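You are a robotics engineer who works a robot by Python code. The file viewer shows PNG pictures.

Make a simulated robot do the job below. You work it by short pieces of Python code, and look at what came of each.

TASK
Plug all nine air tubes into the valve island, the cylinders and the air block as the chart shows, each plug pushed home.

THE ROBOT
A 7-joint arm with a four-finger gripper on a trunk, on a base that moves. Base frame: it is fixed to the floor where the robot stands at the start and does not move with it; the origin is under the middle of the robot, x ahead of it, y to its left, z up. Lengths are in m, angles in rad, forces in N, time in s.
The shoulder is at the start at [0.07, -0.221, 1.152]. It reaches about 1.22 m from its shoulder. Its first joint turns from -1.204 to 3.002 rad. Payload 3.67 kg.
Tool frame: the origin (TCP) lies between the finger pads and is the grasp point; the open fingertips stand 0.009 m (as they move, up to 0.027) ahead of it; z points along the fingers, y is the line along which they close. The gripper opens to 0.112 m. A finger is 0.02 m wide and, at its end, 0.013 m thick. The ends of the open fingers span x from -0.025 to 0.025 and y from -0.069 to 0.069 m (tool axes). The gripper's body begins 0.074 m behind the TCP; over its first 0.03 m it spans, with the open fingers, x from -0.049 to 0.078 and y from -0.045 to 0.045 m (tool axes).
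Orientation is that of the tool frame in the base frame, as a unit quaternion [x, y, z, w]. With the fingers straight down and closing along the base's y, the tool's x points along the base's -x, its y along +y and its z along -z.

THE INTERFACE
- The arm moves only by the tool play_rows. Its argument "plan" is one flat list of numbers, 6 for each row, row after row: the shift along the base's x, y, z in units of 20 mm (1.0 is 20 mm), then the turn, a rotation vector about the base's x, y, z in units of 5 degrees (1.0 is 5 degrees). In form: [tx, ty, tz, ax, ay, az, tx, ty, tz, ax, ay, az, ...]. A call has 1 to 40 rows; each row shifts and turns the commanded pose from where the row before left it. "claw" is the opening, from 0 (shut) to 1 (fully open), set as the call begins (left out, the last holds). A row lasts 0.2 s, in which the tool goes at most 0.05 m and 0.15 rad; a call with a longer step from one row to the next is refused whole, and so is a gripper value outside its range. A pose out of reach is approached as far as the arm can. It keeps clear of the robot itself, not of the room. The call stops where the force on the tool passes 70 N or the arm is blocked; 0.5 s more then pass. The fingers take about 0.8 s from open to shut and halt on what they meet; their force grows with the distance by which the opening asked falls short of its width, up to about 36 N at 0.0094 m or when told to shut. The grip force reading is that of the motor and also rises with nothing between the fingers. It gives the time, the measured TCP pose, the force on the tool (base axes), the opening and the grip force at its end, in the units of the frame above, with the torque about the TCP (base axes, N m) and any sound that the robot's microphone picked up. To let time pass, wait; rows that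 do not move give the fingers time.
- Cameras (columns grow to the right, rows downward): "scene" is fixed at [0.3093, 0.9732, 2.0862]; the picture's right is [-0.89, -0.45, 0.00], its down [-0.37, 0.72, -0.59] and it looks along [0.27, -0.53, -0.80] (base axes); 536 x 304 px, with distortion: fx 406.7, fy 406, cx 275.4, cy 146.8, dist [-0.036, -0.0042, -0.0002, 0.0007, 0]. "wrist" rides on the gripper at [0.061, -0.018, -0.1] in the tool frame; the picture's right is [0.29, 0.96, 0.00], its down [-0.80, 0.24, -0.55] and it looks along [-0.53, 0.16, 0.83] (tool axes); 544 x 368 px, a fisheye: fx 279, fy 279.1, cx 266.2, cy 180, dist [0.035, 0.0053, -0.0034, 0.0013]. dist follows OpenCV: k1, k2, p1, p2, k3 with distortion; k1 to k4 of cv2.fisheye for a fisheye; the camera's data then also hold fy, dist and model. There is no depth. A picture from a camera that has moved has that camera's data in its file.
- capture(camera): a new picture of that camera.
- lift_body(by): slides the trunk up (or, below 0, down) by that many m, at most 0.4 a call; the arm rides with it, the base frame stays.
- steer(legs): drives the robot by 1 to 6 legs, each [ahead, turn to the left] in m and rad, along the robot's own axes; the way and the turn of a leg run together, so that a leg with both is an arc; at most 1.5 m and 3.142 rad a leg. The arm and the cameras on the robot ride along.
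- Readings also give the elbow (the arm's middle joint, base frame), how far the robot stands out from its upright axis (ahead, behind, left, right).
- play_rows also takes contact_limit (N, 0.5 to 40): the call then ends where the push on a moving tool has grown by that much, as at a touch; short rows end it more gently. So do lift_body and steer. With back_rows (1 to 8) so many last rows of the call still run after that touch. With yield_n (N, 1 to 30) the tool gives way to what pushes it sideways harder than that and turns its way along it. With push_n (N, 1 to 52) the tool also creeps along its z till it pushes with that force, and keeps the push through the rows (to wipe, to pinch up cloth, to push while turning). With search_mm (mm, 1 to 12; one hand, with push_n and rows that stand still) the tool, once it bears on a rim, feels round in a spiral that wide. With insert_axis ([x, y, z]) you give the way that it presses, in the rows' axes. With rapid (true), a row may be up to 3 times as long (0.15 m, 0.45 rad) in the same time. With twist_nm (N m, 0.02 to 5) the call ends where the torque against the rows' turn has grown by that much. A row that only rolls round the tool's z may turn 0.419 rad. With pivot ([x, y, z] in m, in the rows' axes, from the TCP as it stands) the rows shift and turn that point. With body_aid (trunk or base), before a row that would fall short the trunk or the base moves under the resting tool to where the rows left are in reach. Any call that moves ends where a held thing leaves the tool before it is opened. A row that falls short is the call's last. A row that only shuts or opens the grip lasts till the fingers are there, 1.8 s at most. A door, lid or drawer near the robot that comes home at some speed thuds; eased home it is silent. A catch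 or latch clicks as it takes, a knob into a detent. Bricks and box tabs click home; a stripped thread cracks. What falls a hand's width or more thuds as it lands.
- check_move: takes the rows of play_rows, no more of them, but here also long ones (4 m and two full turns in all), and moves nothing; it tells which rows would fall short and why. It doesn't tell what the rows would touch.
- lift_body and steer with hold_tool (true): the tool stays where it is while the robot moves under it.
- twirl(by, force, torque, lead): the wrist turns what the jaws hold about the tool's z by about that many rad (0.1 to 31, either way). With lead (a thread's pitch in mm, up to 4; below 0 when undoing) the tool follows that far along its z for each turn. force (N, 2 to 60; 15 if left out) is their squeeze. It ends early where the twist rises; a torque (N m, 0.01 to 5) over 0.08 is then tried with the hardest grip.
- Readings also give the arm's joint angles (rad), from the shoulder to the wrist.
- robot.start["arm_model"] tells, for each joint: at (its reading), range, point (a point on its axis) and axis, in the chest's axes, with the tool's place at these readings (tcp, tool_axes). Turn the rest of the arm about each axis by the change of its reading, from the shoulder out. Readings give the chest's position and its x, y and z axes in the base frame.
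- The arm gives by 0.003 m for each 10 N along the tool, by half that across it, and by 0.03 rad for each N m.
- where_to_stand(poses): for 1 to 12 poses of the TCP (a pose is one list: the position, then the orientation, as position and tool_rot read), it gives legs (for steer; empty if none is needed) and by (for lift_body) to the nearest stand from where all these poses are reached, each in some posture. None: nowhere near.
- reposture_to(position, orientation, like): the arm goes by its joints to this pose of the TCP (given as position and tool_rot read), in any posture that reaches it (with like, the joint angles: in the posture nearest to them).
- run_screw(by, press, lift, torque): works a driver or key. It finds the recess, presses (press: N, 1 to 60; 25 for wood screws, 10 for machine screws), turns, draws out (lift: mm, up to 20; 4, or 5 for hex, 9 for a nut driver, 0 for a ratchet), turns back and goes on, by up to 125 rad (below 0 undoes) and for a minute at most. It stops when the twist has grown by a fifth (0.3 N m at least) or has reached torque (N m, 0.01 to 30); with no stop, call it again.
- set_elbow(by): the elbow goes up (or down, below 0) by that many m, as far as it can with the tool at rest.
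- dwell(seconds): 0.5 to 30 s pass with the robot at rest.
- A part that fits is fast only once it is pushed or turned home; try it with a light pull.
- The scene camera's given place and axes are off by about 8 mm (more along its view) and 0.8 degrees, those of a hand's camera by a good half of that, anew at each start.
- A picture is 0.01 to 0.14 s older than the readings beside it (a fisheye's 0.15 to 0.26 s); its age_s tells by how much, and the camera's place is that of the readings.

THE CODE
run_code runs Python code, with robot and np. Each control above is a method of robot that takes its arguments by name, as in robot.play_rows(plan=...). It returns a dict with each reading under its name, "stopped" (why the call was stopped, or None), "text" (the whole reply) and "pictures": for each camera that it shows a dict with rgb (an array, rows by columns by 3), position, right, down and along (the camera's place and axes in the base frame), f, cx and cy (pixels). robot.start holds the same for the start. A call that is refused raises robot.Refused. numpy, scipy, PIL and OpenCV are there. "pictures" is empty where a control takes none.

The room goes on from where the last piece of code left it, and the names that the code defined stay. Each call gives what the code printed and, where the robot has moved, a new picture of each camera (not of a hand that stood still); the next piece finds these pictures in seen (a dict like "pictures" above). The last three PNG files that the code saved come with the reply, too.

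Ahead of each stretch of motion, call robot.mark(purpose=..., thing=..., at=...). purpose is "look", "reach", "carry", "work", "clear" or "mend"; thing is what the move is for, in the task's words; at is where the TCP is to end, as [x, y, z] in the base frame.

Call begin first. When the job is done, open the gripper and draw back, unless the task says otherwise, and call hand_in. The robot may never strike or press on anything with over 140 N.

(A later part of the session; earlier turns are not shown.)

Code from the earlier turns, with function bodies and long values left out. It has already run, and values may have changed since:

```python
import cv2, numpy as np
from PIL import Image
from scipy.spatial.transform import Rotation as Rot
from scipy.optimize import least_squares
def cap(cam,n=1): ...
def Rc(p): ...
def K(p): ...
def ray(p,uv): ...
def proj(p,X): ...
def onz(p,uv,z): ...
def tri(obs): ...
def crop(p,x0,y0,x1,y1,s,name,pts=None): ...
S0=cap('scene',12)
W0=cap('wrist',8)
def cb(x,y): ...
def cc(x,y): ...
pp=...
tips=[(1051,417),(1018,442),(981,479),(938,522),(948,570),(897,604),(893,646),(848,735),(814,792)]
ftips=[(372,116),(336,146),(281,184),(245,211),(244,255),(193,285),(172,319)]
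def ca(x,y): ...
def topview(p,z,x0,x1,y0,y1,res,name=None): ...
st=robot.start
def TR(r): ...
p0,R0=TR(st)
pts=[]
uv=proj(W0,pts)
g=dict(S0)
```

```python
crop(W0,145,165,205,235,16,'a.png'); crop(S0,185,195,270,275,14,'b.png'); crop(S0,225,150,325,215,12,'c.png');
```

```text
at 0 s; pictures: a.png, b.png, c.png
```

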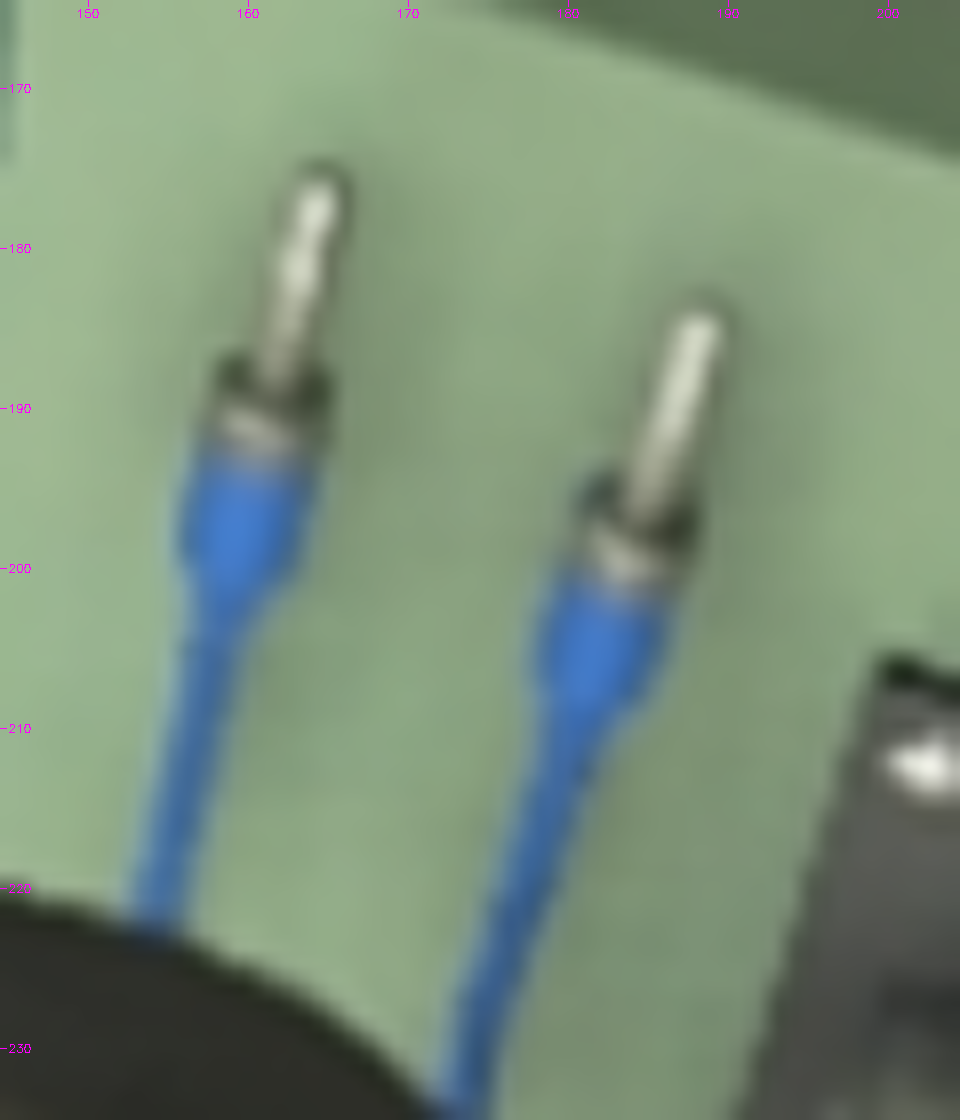

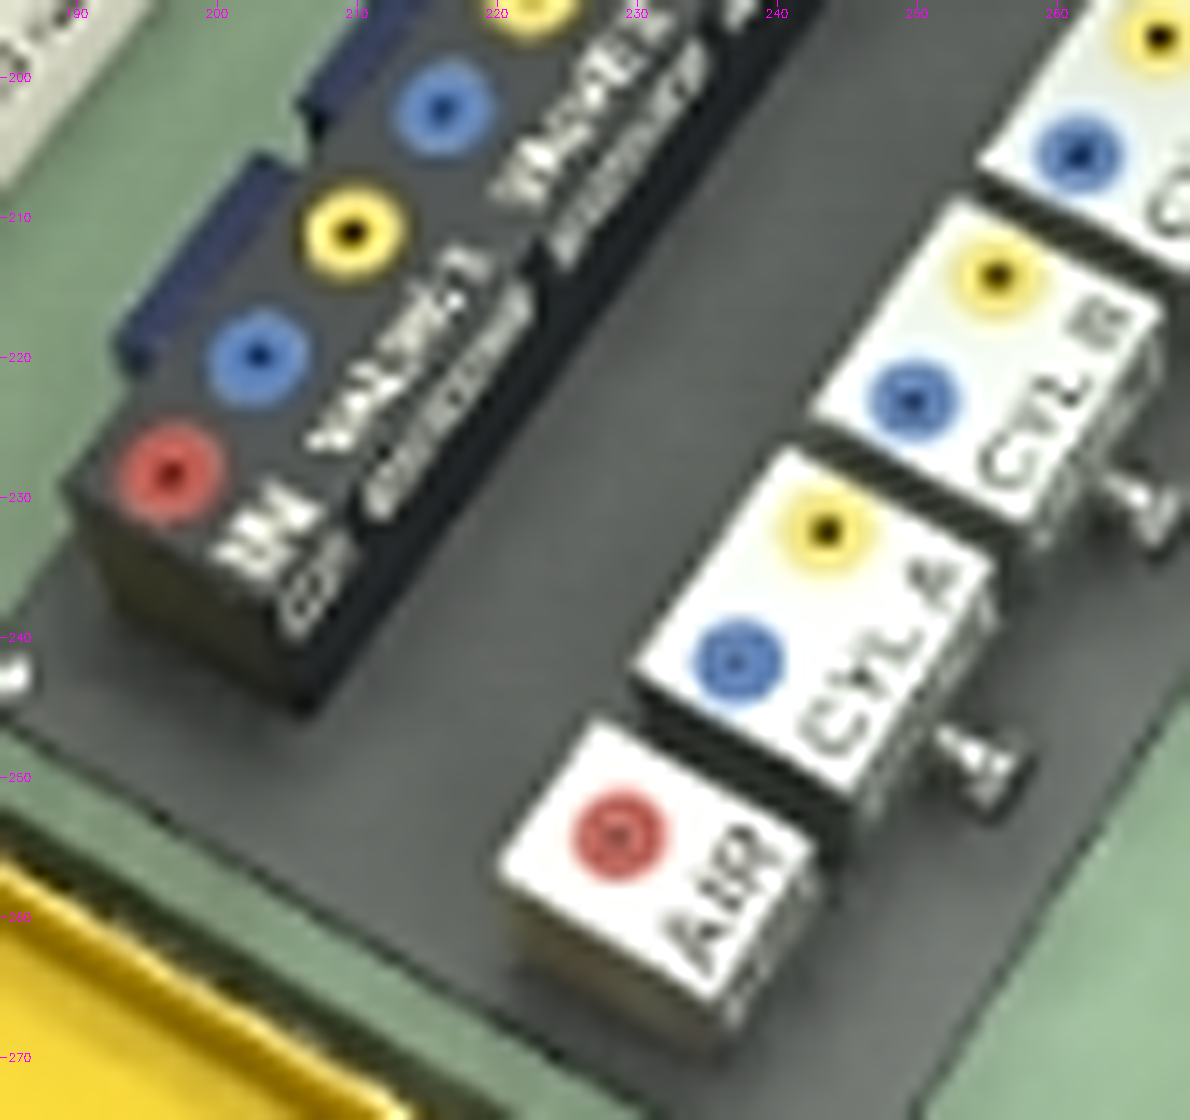

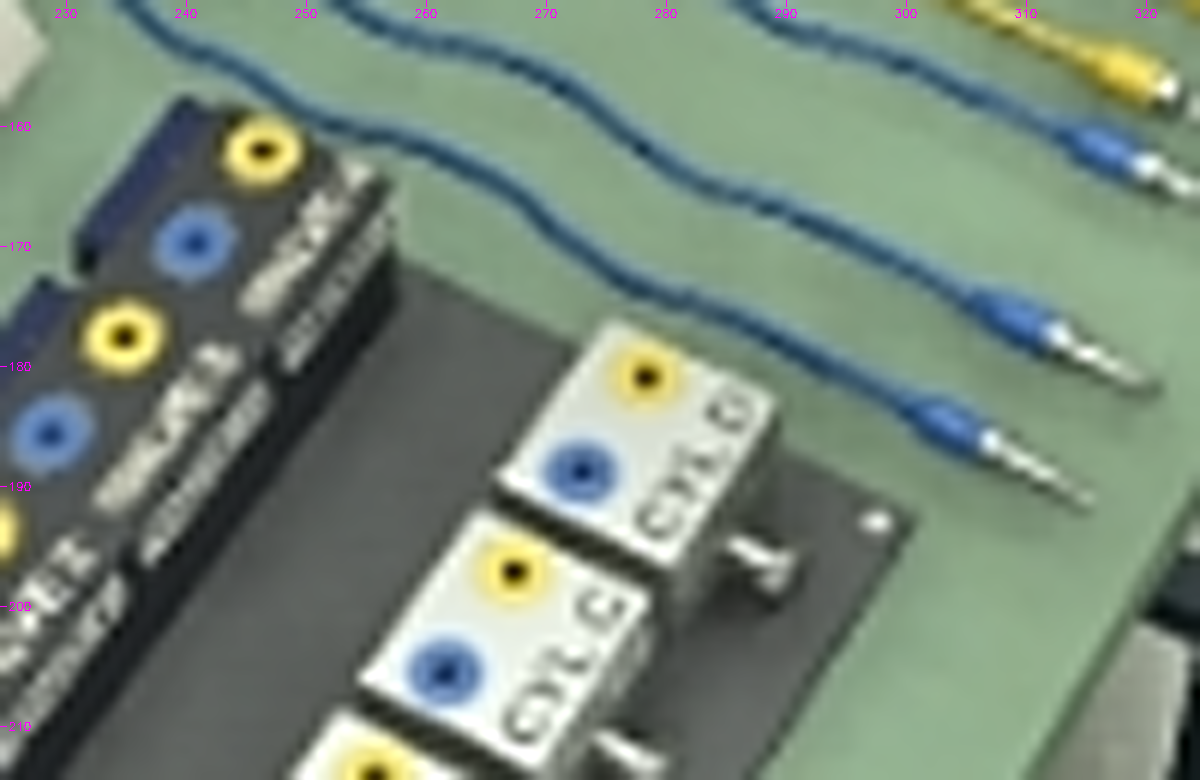

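```python
f=lambda x,y:np.array([145+x/16-.5,165+y/16-.5])
for n,v in dict(tip=(703,305),face=(640,520),collar=(620,590),body=(590,690),taper=(570,760)).items(): print(n,onz(W0,f(*v),0.826)[0])
print('w',np.linalg.norm(np.diff(onz(W0,[f(535,630),f(668,660)],0.826),axis=0)))
f=lambda x,y:np.array([225+x/12-.5,150+y/12-.5])
for n,v in dict(tip=(1097,503),face=(997,443),collar=(978,435),body=(925,412),taper=(903,403)).items(): print(n,onz(S0,f(*v),0.826)[0])
f=lambda x,y:np.array([185+x/14-.5,195+y/14-.5])
def height(top,bot,z0):
    B=onz(S0,f(*bot),z0)[0]
    zs=np.arange(z0,z0+.1,.001); e=[np.linalg.norm(proj(S0,[B[0],B[1],z])[0]-f(*top)) for z in zs]; i=np.argmin(e); return B,zs[i],e[i]
print('valve',height((268,602),(303,718),.824),height((62,490),(112,612),.824))
print('air',height((710,1000),(725,1075),.824),height((497,868),(520,950),.824))
for v in [(497,868),(710,1000),(815,848),(595,717),(620,835)]: print(onz(S0,f(*v),.865)[0])
for v in [(62,490),(268,602),(172,473)]: print(onz(S0,f(*v),.88)[0])
# wrist cam from pad corners
A=lambda x,y:np.array([x/5-.5,40+y/5-.5]); B=lambda x,y:np.array([300+x/5-.5,100+y/5-.5])
obs=[((.025,-.056,.009),A(772,196)),((.005,-.056,.009),A(748,402)),((-.005,-.056,.009),A(735,503)),((-.025,-.056,.009),A(723,675)),
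((.025,.056,.009),B(462,255)),((.005,.056,.009),B(370,412)),((-.005,.056,.009),B(325,494)),((-.025,.056,.009),B(240,627))]
cam_t=R0.T@(W0['position']-p0); cam_R=R0.T@Rc(W0); print(cam_t,cam_R)
def camtool(t,R): 
    d=dict(W0); d['position']=t; d['right'],d['down'],d['along']=R.T; return d
def res(x):
    c=camtool(cam_t+x[:3],Rot.from_rotvec(x[3:6]).as_matrix()@cam_R)
    return np.r_[np.concatenate([proj(c,o[0])[0]-o[1] for o in obs])/0.7,x[:3]/0.003,x[3:6]/0.006]
o=least_squares(res,np.zeros(6)); print(o.x,o.fun)
```

```text
tip [0.5032 0.2717 0.826 ]
face [0.534  0.2686 0.826 ]
collar [0.5445 0.2675 0.826 ]
body [0.5602 0.2657 0.826 ]
taper [0.5714 0.2645 0.826 ]
w 0.015542206735199115
tip [0.5125 0.2562 0.826 ]
face [0.5475 0.2508 0.826 ]
collar [0.5537 0.2508 0.826 ]
body [0.5713 0.2507 0.826 ]
taper [0.5785 0.2509 0.826 ]
valve (array([0.7507, 0.6071, 0.824 ]), np.float64(0.889), np.float64(0.4105627882373864)) (array([0.8054, 0.6053, 0.824 ]), np.float64(0.892), np.float64(0.02236404093404198))
air (array([0.6198, 0.6358, 0.824 ]), np.float64(0.872), np.float64(0.169356784760284)) (array([0.6761, 0.6319, 0.824 ]), np.float64(0.874), np.float64(0.12374740094946164))
[0.6787 0.6292 0.865 ]
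[0.6211 0.6337 0.865 ]
[0.6178 0.5927 0.865 ]
[0.6775 0.5885 0.865 ]
[0.6582 0.61   0.865 ]
[0.8104 0.6018 0.88  ]
[0.7533 0.6034 0.88  ]
[0.7903 0.5866 0.88  ]
[ 0.0621 -0.019  -0.0998] [[ 0.2878 -0.7986 -0.5286]
 [ 0.9577  0.2395  0.1595]
 [-0.0007 -0.5521  0.8338]]
[-0.0007  0.0012 -0.003   0.004  -0.0025 -0.0092] [ 0.3877 -0.4652 -0.594   1.3152  0.342  -0.0057 -0.0051  0.2035  0.7213 -1.5244 -0.1939  1.062  -0.3007 -0.7422 -0.3164  0.2523 -0.2397  0.3908
 -1.0073  0.6601 -0.4218 -1.5321]
at 0 s; pictures: none, as the robot has not moved
```

```python
AM=robot.start['arm_model']; Q0=np.array(AM['at']); RNG=np.array(AM['range']); PT=np.array(AM['point']); AX=np.array(AM['axis']); AX/=np.linalg.norm(AX,axis=1,keepdims=True)
TCP0=np.array(AM['tcp']); TA0=np.array(AM['tool_axes']).T
def rod(a,t):
    Kx=np.array([[0,-a[2],a[1]],[a[2],0,-a[0]],[-a[1],a[0],0]]); return np.eye(3)+np.sin(t)*Kx+(1-np.cos(t))*Kx@Kx
def fk(q):
    R=np.eye(3);t=np.zeros(3);P=[];A=[]
    for i in range(7):
        P.append(R@PT[i]+t);A.append(R@AX[i])
        Ri=rod(AX[i],q[i]-Q0[i]); t=t+R@(PT[i]-Ri@PT[i]); R=R@Ri
    return R@TCP0+t,R@TA0,np.array(P),np.array(A)
def Rz(a): return rod(np.array([0,0,1.]),a)
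def tool(pitch,yaw=0.):
    "z pitched down from horizontal by pitch (deg), camera on the upper/far side"
    a=np.radians(pitch); z=np.array([np.cos(a),0,-np.sin(a)]); x=np.array([np.sin(a),0,np.cos(a)])
    return Rz(np.radians(yaw))@np.stack([x,np.cross(z,x),z],1)
def ik(p,R,q,qref=None,it=60):
    q=q.copy(); mid=RNG.mean(1); half=(RNG[:,1]-RNG[:,0])/2
    for k in range(it):
        t,Rt,P,A=fk(q); e=np.r_[p-t,Rot.from_matrix(R@Rt.T).as_rotvec()]
        J=np.r_[np.cross(A,t-P).T,A.T]
        Ji=J.T@np.linalg.inv(J@J.T+1e-4*np.eye(6))
        g=-((q-mid)/half)**5/half*0.3*(k<it-8)
        dq=Ji@e+(np.eye(7)-Ji@J)@g
        dq*=min(1,0.3/max(abs(dq).max(),1e-9)); q=np.clip(q+dq,RNG[:,0],RNG[:,1])
    t,Rt,P,A=fk(q); return q,np.linalg.norm(p-t)+0.2*np.linalg.norm(Rot.from_matrix(R@Rt.T).as_rotvec()),P
def tcp_for(g,R,gt): return np.array(g)-R@np.array(gt)
YB=-3.3
POS={'F9':((1.01,.21,.828),tool(30,YB)),'F1':((1.0,-.12,.828),tool(30,YB)),'VIN':((.79,.585,.91),tool(120,YB)),'V4':((.777,.286,.91),tool(120,YB)),
'N9':((.56,.25,.828),tool(90,30)),'N2':((.56,-.03,.828),tool(90,20)),'CA':((.655,.613,.89),tool(3,YB+10)),'CD':((.638,.305,.89),tool(3,YB+10))}
def evalstand(x,y,h,dz,verbose=False):
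    C=np.array([x,y,1.1515+dz]); Rb=Rz(h); worst=9
    for n,(g,R) in POS.items():
        p=tcp_for(g,R,(-.02,0,.02)); best=None
        for q0 in ([1.2,.3,.8,1.3,0,0.5,0],[1.5,.2,1.2,1.3,1.8,1.2,1.0],[1.0,.2,.5,1.3,-1,-1,0],[1.5,.2,1.2,1.3,-1.3,-1.2,-1.5]):
            q,e,P=ik(Rb.T@(p-C),Rb.T@R,np.array(q0,float),it=40)
            m=np.min(np.minimum(q-RNG[:,0],RNG[:,1]-q)) if e<2e-3 else -e
            if best is None or m>best[0]: best=(m,q,Rb@P[3]+C,Rb@P[5]+C)
        worst=min(worst,best[0])
        if verbose: print(n,round(best[0],2),best[1].round(2),best[2].round(2),best[3].round(2))
    return worst
import time;t0=time.time()
evalstand(0.08,0.08,0.6,0.1,True);print(time.time()-t0)
for t in [(325,218),(404,215),(362,255),(400,185)]: print(onz(S0,t,0)[0])
poses=[list(tcp_for(g,R,(-.02,0,.02)))+list(Rot.from_matrix(R).as_quat()) for g,R in POS.values()]
print(robot.where_to_stand(poses=poses))
```

```text
F9 0.7 [1.65 0.84 0.86 1.8  0.36 1.31 2.17] [ 0.77 -0.16  1.26] [0.81 0.22 0.97]
F1 0.53 [1.81 1.5  0.7  1.98 0.03 1.01 1.97] [ 0.61 -0.45  1.24] [ 0.8  -0.11  0.97]
VIN 0.56 [ 1.59  0.23  1.15  0.89 -0.78 -1.45 -1.98] [0.73 0.16 1.25] [0.93 0.58 1.11]
V4 0.75 [ 1.8   0.78  0.94  1.6  -0.86 -1.26 -1.97] [ 0.78 -0.13  1.32] [0.91 0.28 1.11]
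N9 0.24 [ 2.11  0.36  0.45  2.28 -1.73 -0.58 -1.37] [0.72 0.04 1.48] [0.58 0.26 1.07]
N2 -0.02 [ 1.87  1.58  0.7   2.51 -2.06 -1.26 -1.85] [ 0.58 -0.48  1.23] [ 0.59 -0.03  1.06]
CA 0.31 [ 0.59  0.03  2.02  1.62 -0.99  1.69  1.31] [0.5  0.12 0.83] [0.42 0.58 0.92]
CD 0.25 [ 0.22  0.5   2.12  2.26 -1.08  1.7   1.24] [ 0.49 -0.18  0.8 ] [0.4  0.28 0.92]
1.4961597919464111
[ 0.5303 -0.0781  0.    ]
[ 0.1358 -0.2987  0.    ]
[0.2684 0.0342 0.    ]
[ 0.2147 -0.4819  0.    ]
{'stopped': None, 'text': 'legs: [[0.0, 1.19], [0.4039, 0.0], [0.0, -1.19]]\nby: 0.1', 'legs': [[0.0, 1.19], [0.4039, 0.0], [0.0, -1.19]], 'by': 0.1, 'pictures': {}}
at 0 s; pictures: scene, wrist
```

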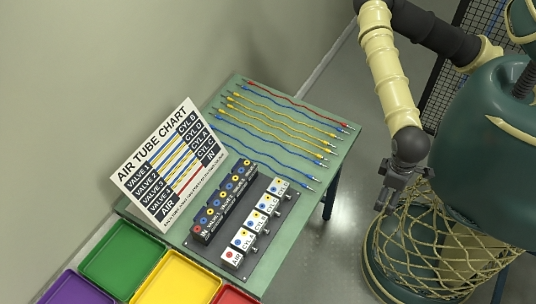

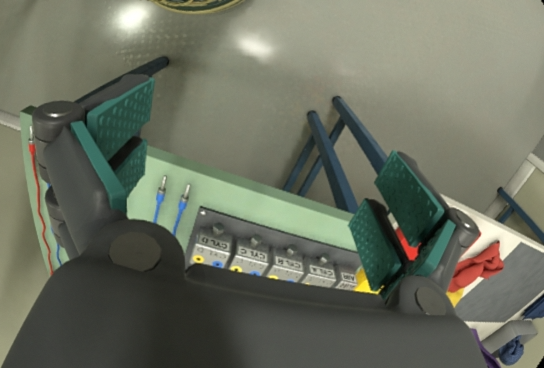

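```python
def bestpost(p,R,C,Rb,verbose=False):
    # scan swivel by fixing q3 grid
    out=[]
    w=Rb.T@(p-R[:,2]*0.2215-C); Rl=Rb.T@R; sh=PT[1]
    L1=np.linalg.norm(PT[3]-sh);L2=np.linalg.norm(PT[5]-PT[3])
    q=np.array([1.6,.5,.8,1.5,1.0,1.2,1.7]); pl=Rb.T@(p-C)
    q,e,P=ik(pl,Rl,q,it=25)
    if e>2e-3: 
        q,e,P=ik(pl,Rl,np.array([1.8,.3,.3,1.5,0.2,1.5,2.2]),it=25)
    return q,e,Rb@P[3]+C
def cyc(x,y,h,dz,verbose=False):
    C=np.array([x,y,1.1515+dz]); Rb=Rz(h); ms=[]
    for n,(g,R) in POS.items():
        q,e,el=bestpost(tcp_for(g,R,(-.02,0,.02)),R,C,Rb)
        m=np.min(np.minimum(q-RNG[:,0],RNG[:,1]-q)) if e<2e-3 else -e-.01
        ms.append(m)
        if verbose: print(n,round(m,2),q.round(2),el.round(2))
    return np.array(ms)
res_=[]
t0=time.time()
for (x,y,h) in [(0,0,.6),(0,0,.9),(.08,.06,.6),(.05,.1,.9),(0,.15,.5),(0,.25,.3),(0,.25,.6),(0,.35,0),(0,.35,.3),(.1,.35,0),(.1,.25,.3),(-.05,.3,.5),(.1,.45,0)]:
  for dz in (0,.12,.22):
    ms=cyc(x,y,h,dz); print(x,y,h,dz,ms.round(2))
print(time.time()-t0)
```

```text
0 0 0.6 0 [ 0.81  0.63 -0.05  0.45  0.43  0.09  0.19 -0.01]
0 0 0.6 0.12 [ 0.85  0.74 -0.07  0.55  0.51  0.18  0.2  -0.03]
0 0 0.6 0.22 [ 0.79  0.72 -0.09  0.61  0.61  0.3   0.26 -0.04]
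0 0 0.9 0 [ 0.75  0.54  0.32  0.49  0.28 -0.02  0.16 -0.01]
0 0 0.9 0.12 [ 0.79  0.66  0.39  0.62  0.35  0.08  0.15 -0.03]
0 0 0.9 0.22 [ 0.68  0.64 -0.01  0.7   0.46  0.21  0.17 -0.04]
0.08 0.06 0.6 0 [ 0.65  0.43  0.4   0.55  0.21 -0.1   0.05 -0.03]
0.08 0.06 0.6 0.12 [ 0.71  0.56  0.47  0.66  0.28  0.    0.02 -0.06]
0.08 0.06 0.6 0.22 [ 0.7   0.67  0.51  0.74  0.4   0.13  0.06 -0.07]
0.05 0.1 0.9 0 [ 0.53  0.41  0.49  0.49  0.05 -0.12  0.06 -0.1 ]
0.05 0.1 0.9 0.12 [ 0.65  0.51  0.59  0.66  0.14 -0.02  0.01 -0.14]
0.05 0.1 0.9 0.22 [ 0.62  0.67  0.65  0.76  0.26  0.12  0.   -0.13]
0 0.15 0.5 0 [ 0.79  0.68  0.3   0.45  0.26  0.09  0.09 -0.04]
0 0.15 0.5 0.12 [ 0.88  0.8   0.37  0.56  0.34  0.17  0.08 -0.08]
0 0.15 0.5 0.22 [ 0.79  0.72  0.33  0.63  0.45  0.29  0.11 -0.06]
0 0.25 0.3 0 [ 0.83  0.81  0.3   0.42  0.26  0.18  0.07 -0.03]
0 0.25 0.3 0.12 [0.94 0.93 0.37 0.52 0.33 0.26 0.06 0.  ]
0 0.25 0.3 0.22 [0.86 0.79 0.38 0.59 0.44 0.37 0.11 0.04]
0 0.25 0.6 0 [ 0.67  0.72  0.42  0.44  0.11  0.1   0.01 -0.08]
0 0.25 0.6 0.12 [ 0.79  0.83  0.51  0.58  0.2   0.18 -0.02 -0.06]
0 0.25 0.6 0.22 [ 0.74  0.59  0.56  0.68  0.31  0.3  -0.01 -0.04]
0 0.35 0 0 [0.91 1.04 0.22 0.34 0.34 0.35 0.13 0.1 ]
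0 0.35 0 0.12 [0.87 1.13 0.19 0.43 0.41 0.43 0.16 0.24]
0 0.35 0 0.22 [0.81 0.97 0.01 0.49 0.52 0.53 0.22 0.28]
0 0.35 0.3 0 [ 0.79  0.9   0.36  0.41  0.18  0.24  0.01 -0.02]
0 0.35 0.3 0.12 [0.91 0.97 0.44 0.52 0.27 0.32 0.   0.11]
0 0.35 0.3 0.22 [0.84 0.72 0.49 0.6  0.38 0.43 0.05 0.13]
0.1 0.35 0 0 [ 0.7   0.77  0.38  0.45  0.12  0.14 -0.04 -0.04]
0.1 0.35 0 0.12 [ 0.82  0.89  0.38  0.55  0.21  0.22 -0.03  0.1 ]
0.1 0.35 0 0.22 [0.9  0.88 0.34 0.61 0.32 0.34 0.05 0.15]
0.1 0.25 0.3 0 [ 0.58  0.56  0.45  0.52  0.06 -0.04 -0.02 -0.12]
0.1 0.25 0.3 0.12 [ 0.7   0.68  0.53  0.63  0.15  0.06 -0.05 -0.07]
0.1 0.25 0.3 0.22 [ 0.78  0.74  0.55  0.71  0.27  0.19 -0.04 -0.03]
-0.05 0.3 0.5 0 [0.83 0.82 0.33 0.39 0.23 0.26 0.07 0.02]
-0.05 0.3 0.5 0.12 [0.93 0.95 0.42 0.51 0.31 0.33 0.05 0.07]
-0.05 0.3 0.5 0.22 [0.8  0.6  0.47 0.59 0.42 0.44 0.08 0.08]
0.1 0.45 0 0 [ 0.68  0.88  0.42  0.44  0.08  0.24 -0.06 -0.09]
0.1 0.45 0 0.12 [ 0.8   1.    0.5   0.54  0.17  0.32 -0.03  0.09]
0.1 0.45 0 0.22 [0.9  0.85 0.52 0.62 0.29 0.43 0.03 0.25]
10.626991271972656
at 0 s; pictures: none, as the robot has not moved
```

```python
POS['CA']=((.655,.613,.89),tool(5,YB+12)); POS['CD']=((.638,.305,.89),tool(5,YB+12))
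out=[]
for x in (0,.04,.08):
  for y in (.35,.42,.5):
    for h in (-.25,-.1,.05):
      for dz in (.12,.2):
        ms=cyc(x,y,h,dz); out.append((ms.min(),x,y,h,dz,ms.round(2)))
out.sort(key=lambda t:-t[0])
for o in out[:12]: print(o)
cyc(*out[0][1:5],verbose=True)
a=topview(S0,0.0,-0.8,1.0,-1.4,1.2,0.004); b=topview(W0,0.0,-0.8,1.0,-1.4,1.2,0.004)
Image.fromarray(np.vstack([a,b])).save('a.png')
crop(W0,0,0,544,368,2,'b.png');
```

```text
(np.float64(0.30870347347561045), 0, 0.5, -0.1, 0.2, array([0.89, 0.89, 0.31, 0.45, 0.51, 0.69, 0.31, 0.38]))
(np.float64(0.25378010870618645), 0.08, 0.5, -0.25, 0.2, array([0.82, 1.07, 0.25, 0.49, 0.41, 0.59, 0.27, 0.32]))
(np.float64(0.24753001971399202), 0, 0.5, -0.1, 0.12, array([0.94, 1.03, 0.33, 0.4 , 0.43, 0.61, 0.27, 0.25]))
(np.float64(0.2364913266493036), 0.04, 0.5, -0.1, 0.2, array([0.95, 1.04, 0.39, 0.5 , 0.42, 0.61, 0.24, 0.33]))
(np.float64(0.2292929023717336), 0.04, 0.42, -0.1, 0.2, array([0.84, 1.05, 0.24, 0.5 , 0.43, 0.52, 0.23, 0.34]))
(np.float64(0.21781724979839345), 0, 0.5, 0.05, 0.2, array([0.97, 1.  , 0.44, 0.5 , 0.44, 0.63, 0.22, 0.34]))
(np.float64(0.21464942199100034), 0, 0.35, 0.05, 0.2, array([0.88, 0.97, 0.21, 0.5 , 0.47, 0.49, 0.22, 0.3 ]))
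(np.float64(0.21022775060485063), 0.04, 0.5, -0.25, 0.12, array([0.8 , 1.06, 0.21, 0.4 , 0.41, 0.59, 0.28, 0.24]))
(np.float64(0.2081964301367496), 0, 0.42, 0.05, 0.2, array([0.97, 0.97, 0.39, 0.5 , 0.44, 0.54, 0.21, 0.34]))
(np.float64(0.18595550925913146), 0, 0.42, -0.1, 0.12, array([0.84, 1.16, 0.19, 0.4 , 0.44, 0.53, 0.25, 0.26]))
(np.float64(0.18374264612445979), 0.04, 0.5, -0.1, 0.12, array([0.99, 1.17, 0.4 , 0.45, 0.34, 0.53, 0.19, 0.18]))
(np.float64(0.17939461523953648), 0, 0.5, 0.05, 0.12, array([1.05, 1.13, 0.4 , 0.44, 0.35, 0.55, 0.18, 0.19]))
F9 0.89 [1.39 0.49 1.03 1.24 0.08 0.62 1.95] [0.49 0.01 1.25]
F1 0.89 [ 1.24  0.76  1.29  0.92 -0.08  0.1   1.82] [ 0.39 -0.1   1.21]
VIN 0.31 [ 1.4  -0.09  1.27  0.71  2.04  1.64  0.73] [0.56 0.3  1.25]
V4 0.45 [1.52 0.35 1.1  1.06 2.08 1.56 0.55] [0.53 0.07 1.31]
N9 0.51 [1.74 0.65 0.72 2.01 1.35 0.84 0.75] [ 0.44 -0.07  1.4 ]
N2 0.69 [1.87 1.05 0.56 1.82 1.53 0.8  0.27] [ 0.28 -0.19  1.4 ]
CA 0.31 [ 1.27  0.14  0.92  1.91 -0.4   1.7   2.09] [0.53 0.18 1.18]
CD 0.38 [ 1.37  0.74  0.75  2.13 -0.76  1.45  2.22] [ 0.4  -0.1   1.24]
at 0 s; pictures: a.png, b.png
```

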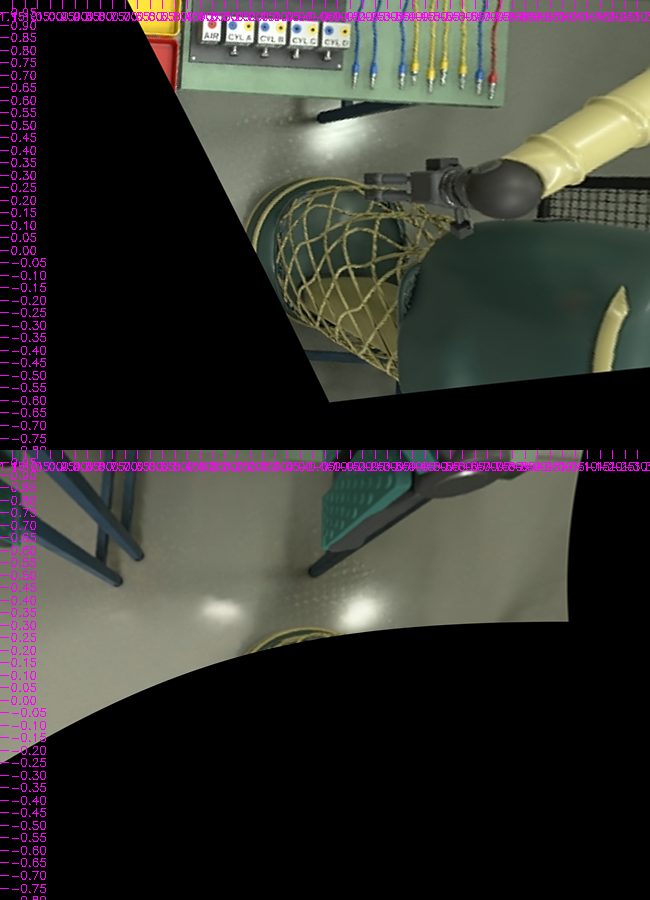

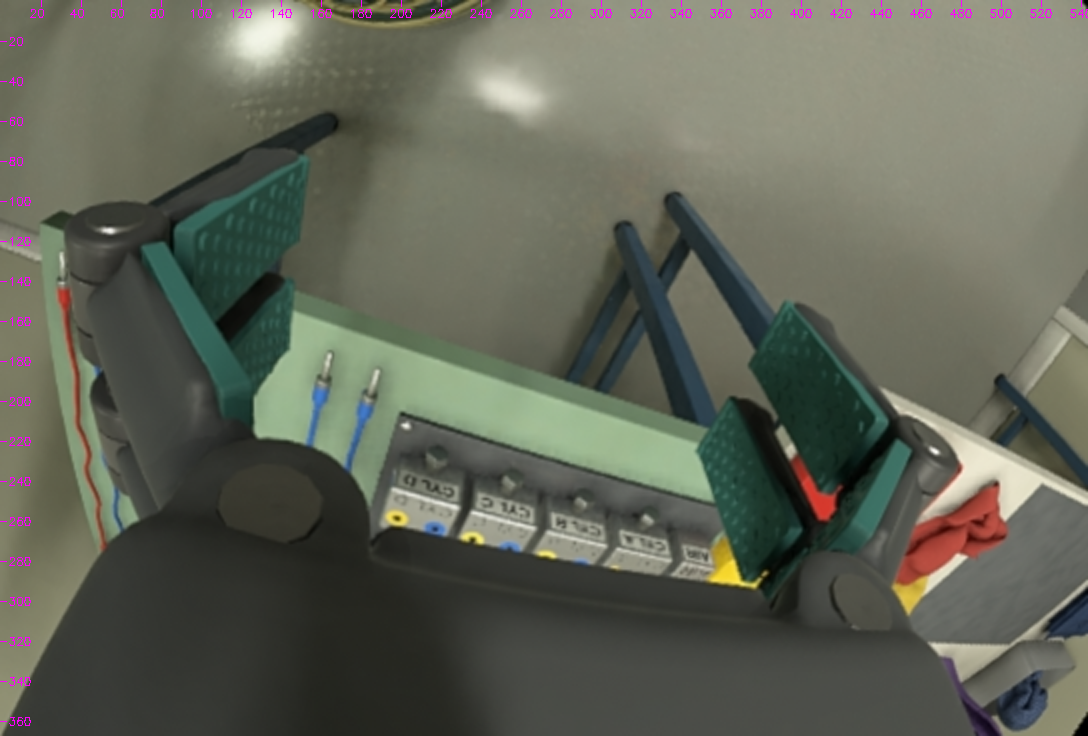

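```python
LOG=[]; LAST=robot.start
def keep(r):
    global LAST
    LAST=r; LOG.append({k:v for k,v in r.items() if k!='pictures'}); return r
def brief(r,tag=''):
    print(tag,'t',r['time_s'],'p',r['position'],'F',r['force'],'T',r['wrist_torque'],'op',r['opening'],'gf',r['grasp_force'],'q',np.round(r['joint angles'],2),'stop',r['stopped'])
    extra=[l for l in r['text'].split('\n') if l.split(':')[0] not in ('time_s','position','tool_rot','force','wrist_torque','opening','grasp_force','joint angles','elbow','trunk travel left (down, up)','robot x, y, heading','stands out','chest position','chest axes')]
    if extra: print('   ',extra)
def quat(R): return [float(v) for v in Rot.from_matrix(R).as_quat()]
Rg=tool(35,0); pg=np.array([.68,-.05,1.08])
q,e,el=bestpost(pg,Rg,np.array([0,0,1.3515]),np.eye(3)); print(q,e,el)
robot.mark(purpose='reach',thing='first blue air tube',at=[.72,.36,1.08])
r=keep(robot.lift_body(by=0.2)); brief(r)
r=keep(robot.reposture_to(position=list(map(float,pg)),orientation=quat(Rg),like=[float(v) for v in q])); brief(r)
print(r['text'])
W1=cap('wrist',6); W1['r']=r
crop(W1,0,0,544,368,2,'a.png');
```

```text
[1.8375 0.5402 0.9326 2.2835 0.4442 1.3814 2.0802] 3.357549445931783e-16 [ 0.5203 -0.4638  1.4522]
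 t 3.1 p [0.2784, 0.3427, 1.3053] F [0.0, 0.3, -0.2] T [0.01, 0.0, -0.01] op 0.1118 gf 0.1 q [ 2.04 -0.22  1.7   1.94  2.01  1.42 -0.99] stop None
 t 8.2 p [0.6801, -0.0508, 1.0803] F [-0.4, -0.1, -0.1] T [0.0, -0.03, 0.02] op 0.1118 gf 0.0 q [1.83 0.55 0.95 2.28 0.44 1.39 2.07] stop None
time_s: 8.2
position: [0.6801, -0.0508, 1.0803]
tool_rot: [0.887, -0.001, 0.463, -0.001]
force: [-0.4, -0.1, -0.1]
wrist_torque: [0.0, -0.03, 0.02]
opening: 0.1118
grasp_force: 0.0
joint angles: [1.827, 0.55, 0.946, 2.285, 0.442, 1.386, 2.068]
elbow: [0.5192, -0.468, 1.4434]
trunk travel left (down, up): [-0.8, 0.04]
robot x, y, heading: [0.001, 0.0002, 0.004]
stands out: [0.702, 0.28, 0.3, 0.561]
chest position: [0.0004, -0.0022, 1.3516]
chest axes: [[1.0, 0.0, -0.0001], [0.0, 1.0, 0.0004], [0.0001, -0.0004, 1.0]]
at 8 s; pictures: scene, wrist, a.png
```

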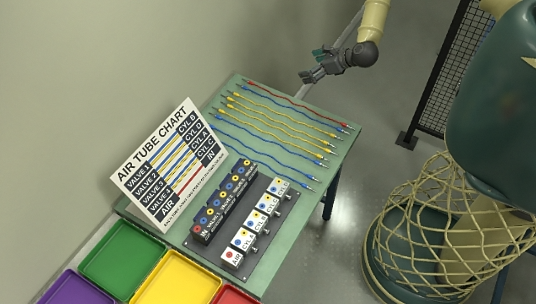

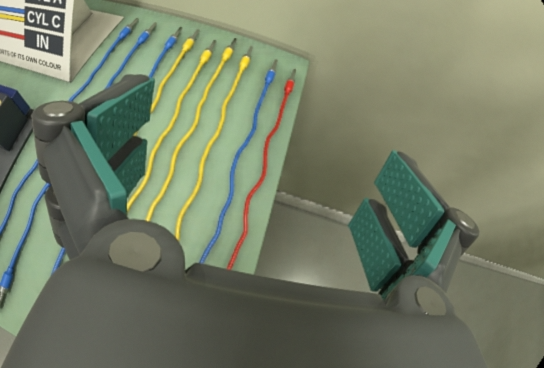

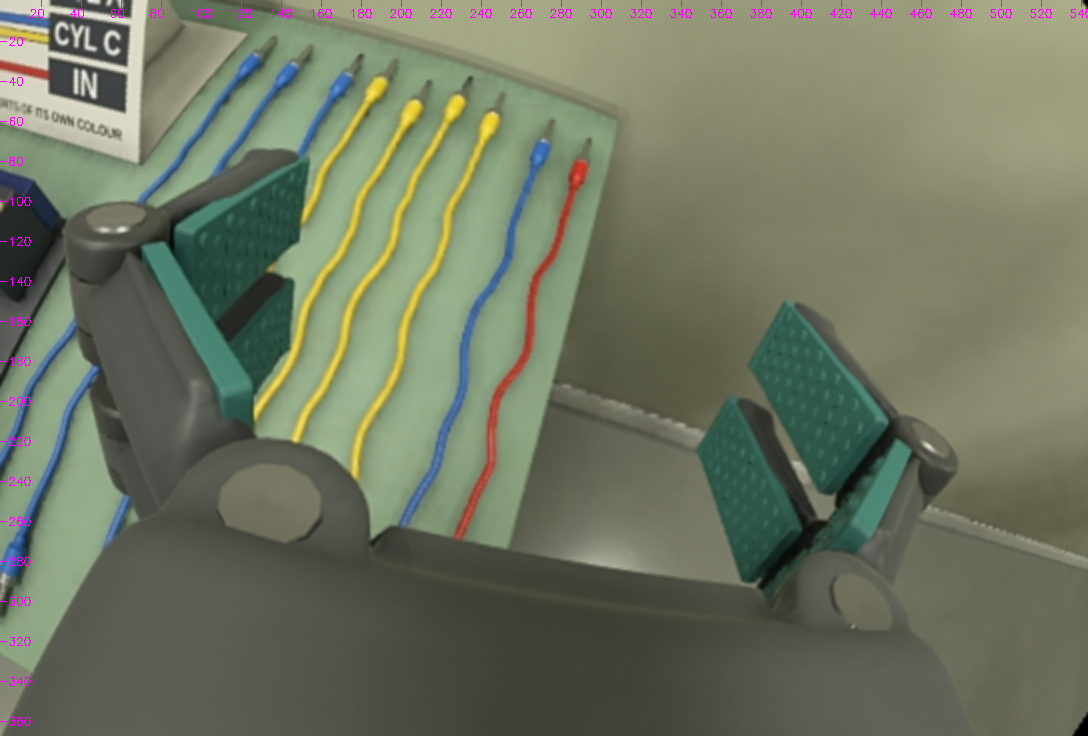

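```python
r=keep(robot.steer(legs=[[0,1.50],[0.48,0],[0,-1.60]])); brief(r); print(r['robot x, y, heading'],r['chest position'])
W2=cap('wrist',8); W2['r']=r
crop(W2,0,0,544,368,2.5,'a.png');
```

```text
t 19.0 p [0.7139, 0.3393, 1.0797] F [-0.2, 0.6, 0.7] T [-0.03, 0.01, -0.02] op 0.1118 gf 0.1 q [1.83 0.55 0.95 2.28 0.44 1.39 2.07] stop None
[0.0512, 0.4804, -0.13] [0.0479, 0.4774, 1.3507]
at 19 s; pictures: scene, wrist, a.png
```

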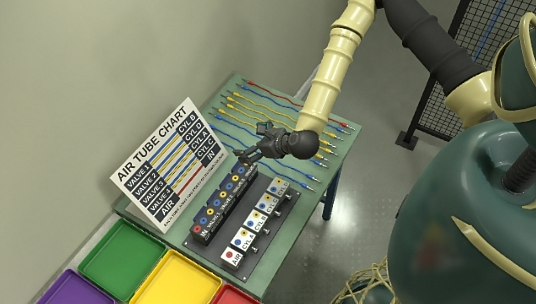

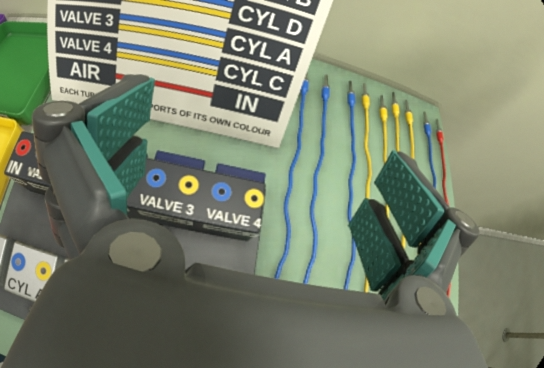

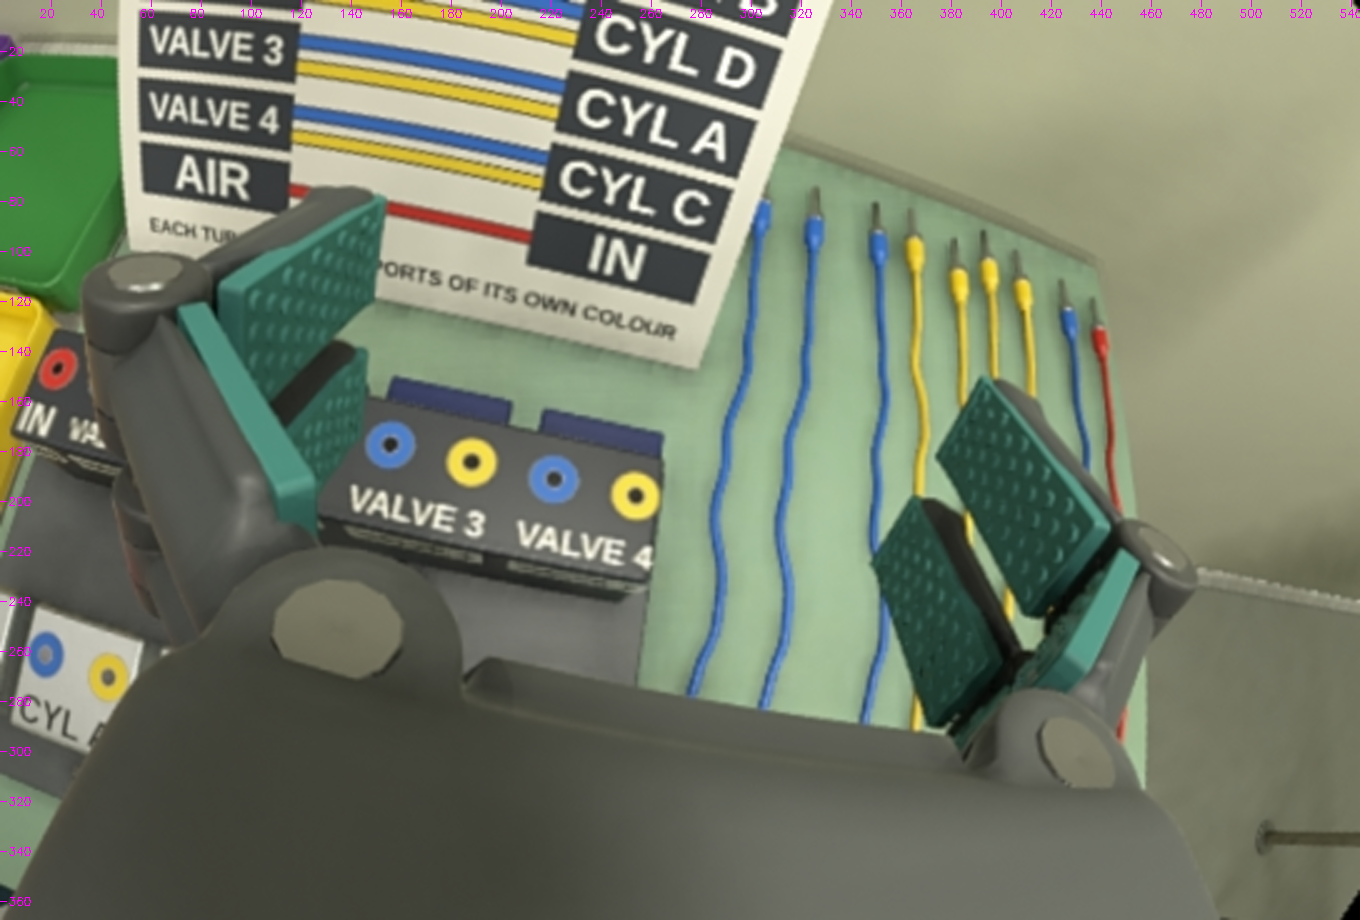

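```python
for W in (W1,W2):
    p,R=TR(W['r']); print(R.T@(W['position']-p), Rot.from_matrix(R.T@Rc(W)@cam_R.T).as_rotvec())
a=topview(W2,0.826,0.92,1.12,-0.16,0.28,0.0004); b=topview(W1,0.826,0.92,1.12,-0.16,0.28,0.0004)
Image.fromarray(np.vstack([a,b])).save('a.png')
crop(W2,270,60,460,170,7,'b.png'); crop(W1,55,5,320,105,5,'c.png');
```

```text
[ 0.0617 -0.0187 -0.099 ] [ 0.002  -0.0025 -0.0016]
[ 0.0616 -0.0186 -0.0982] [-0.0026 -0.0013  0.0005]
at 19 s; pictures: a.png, b.png, c.png
```

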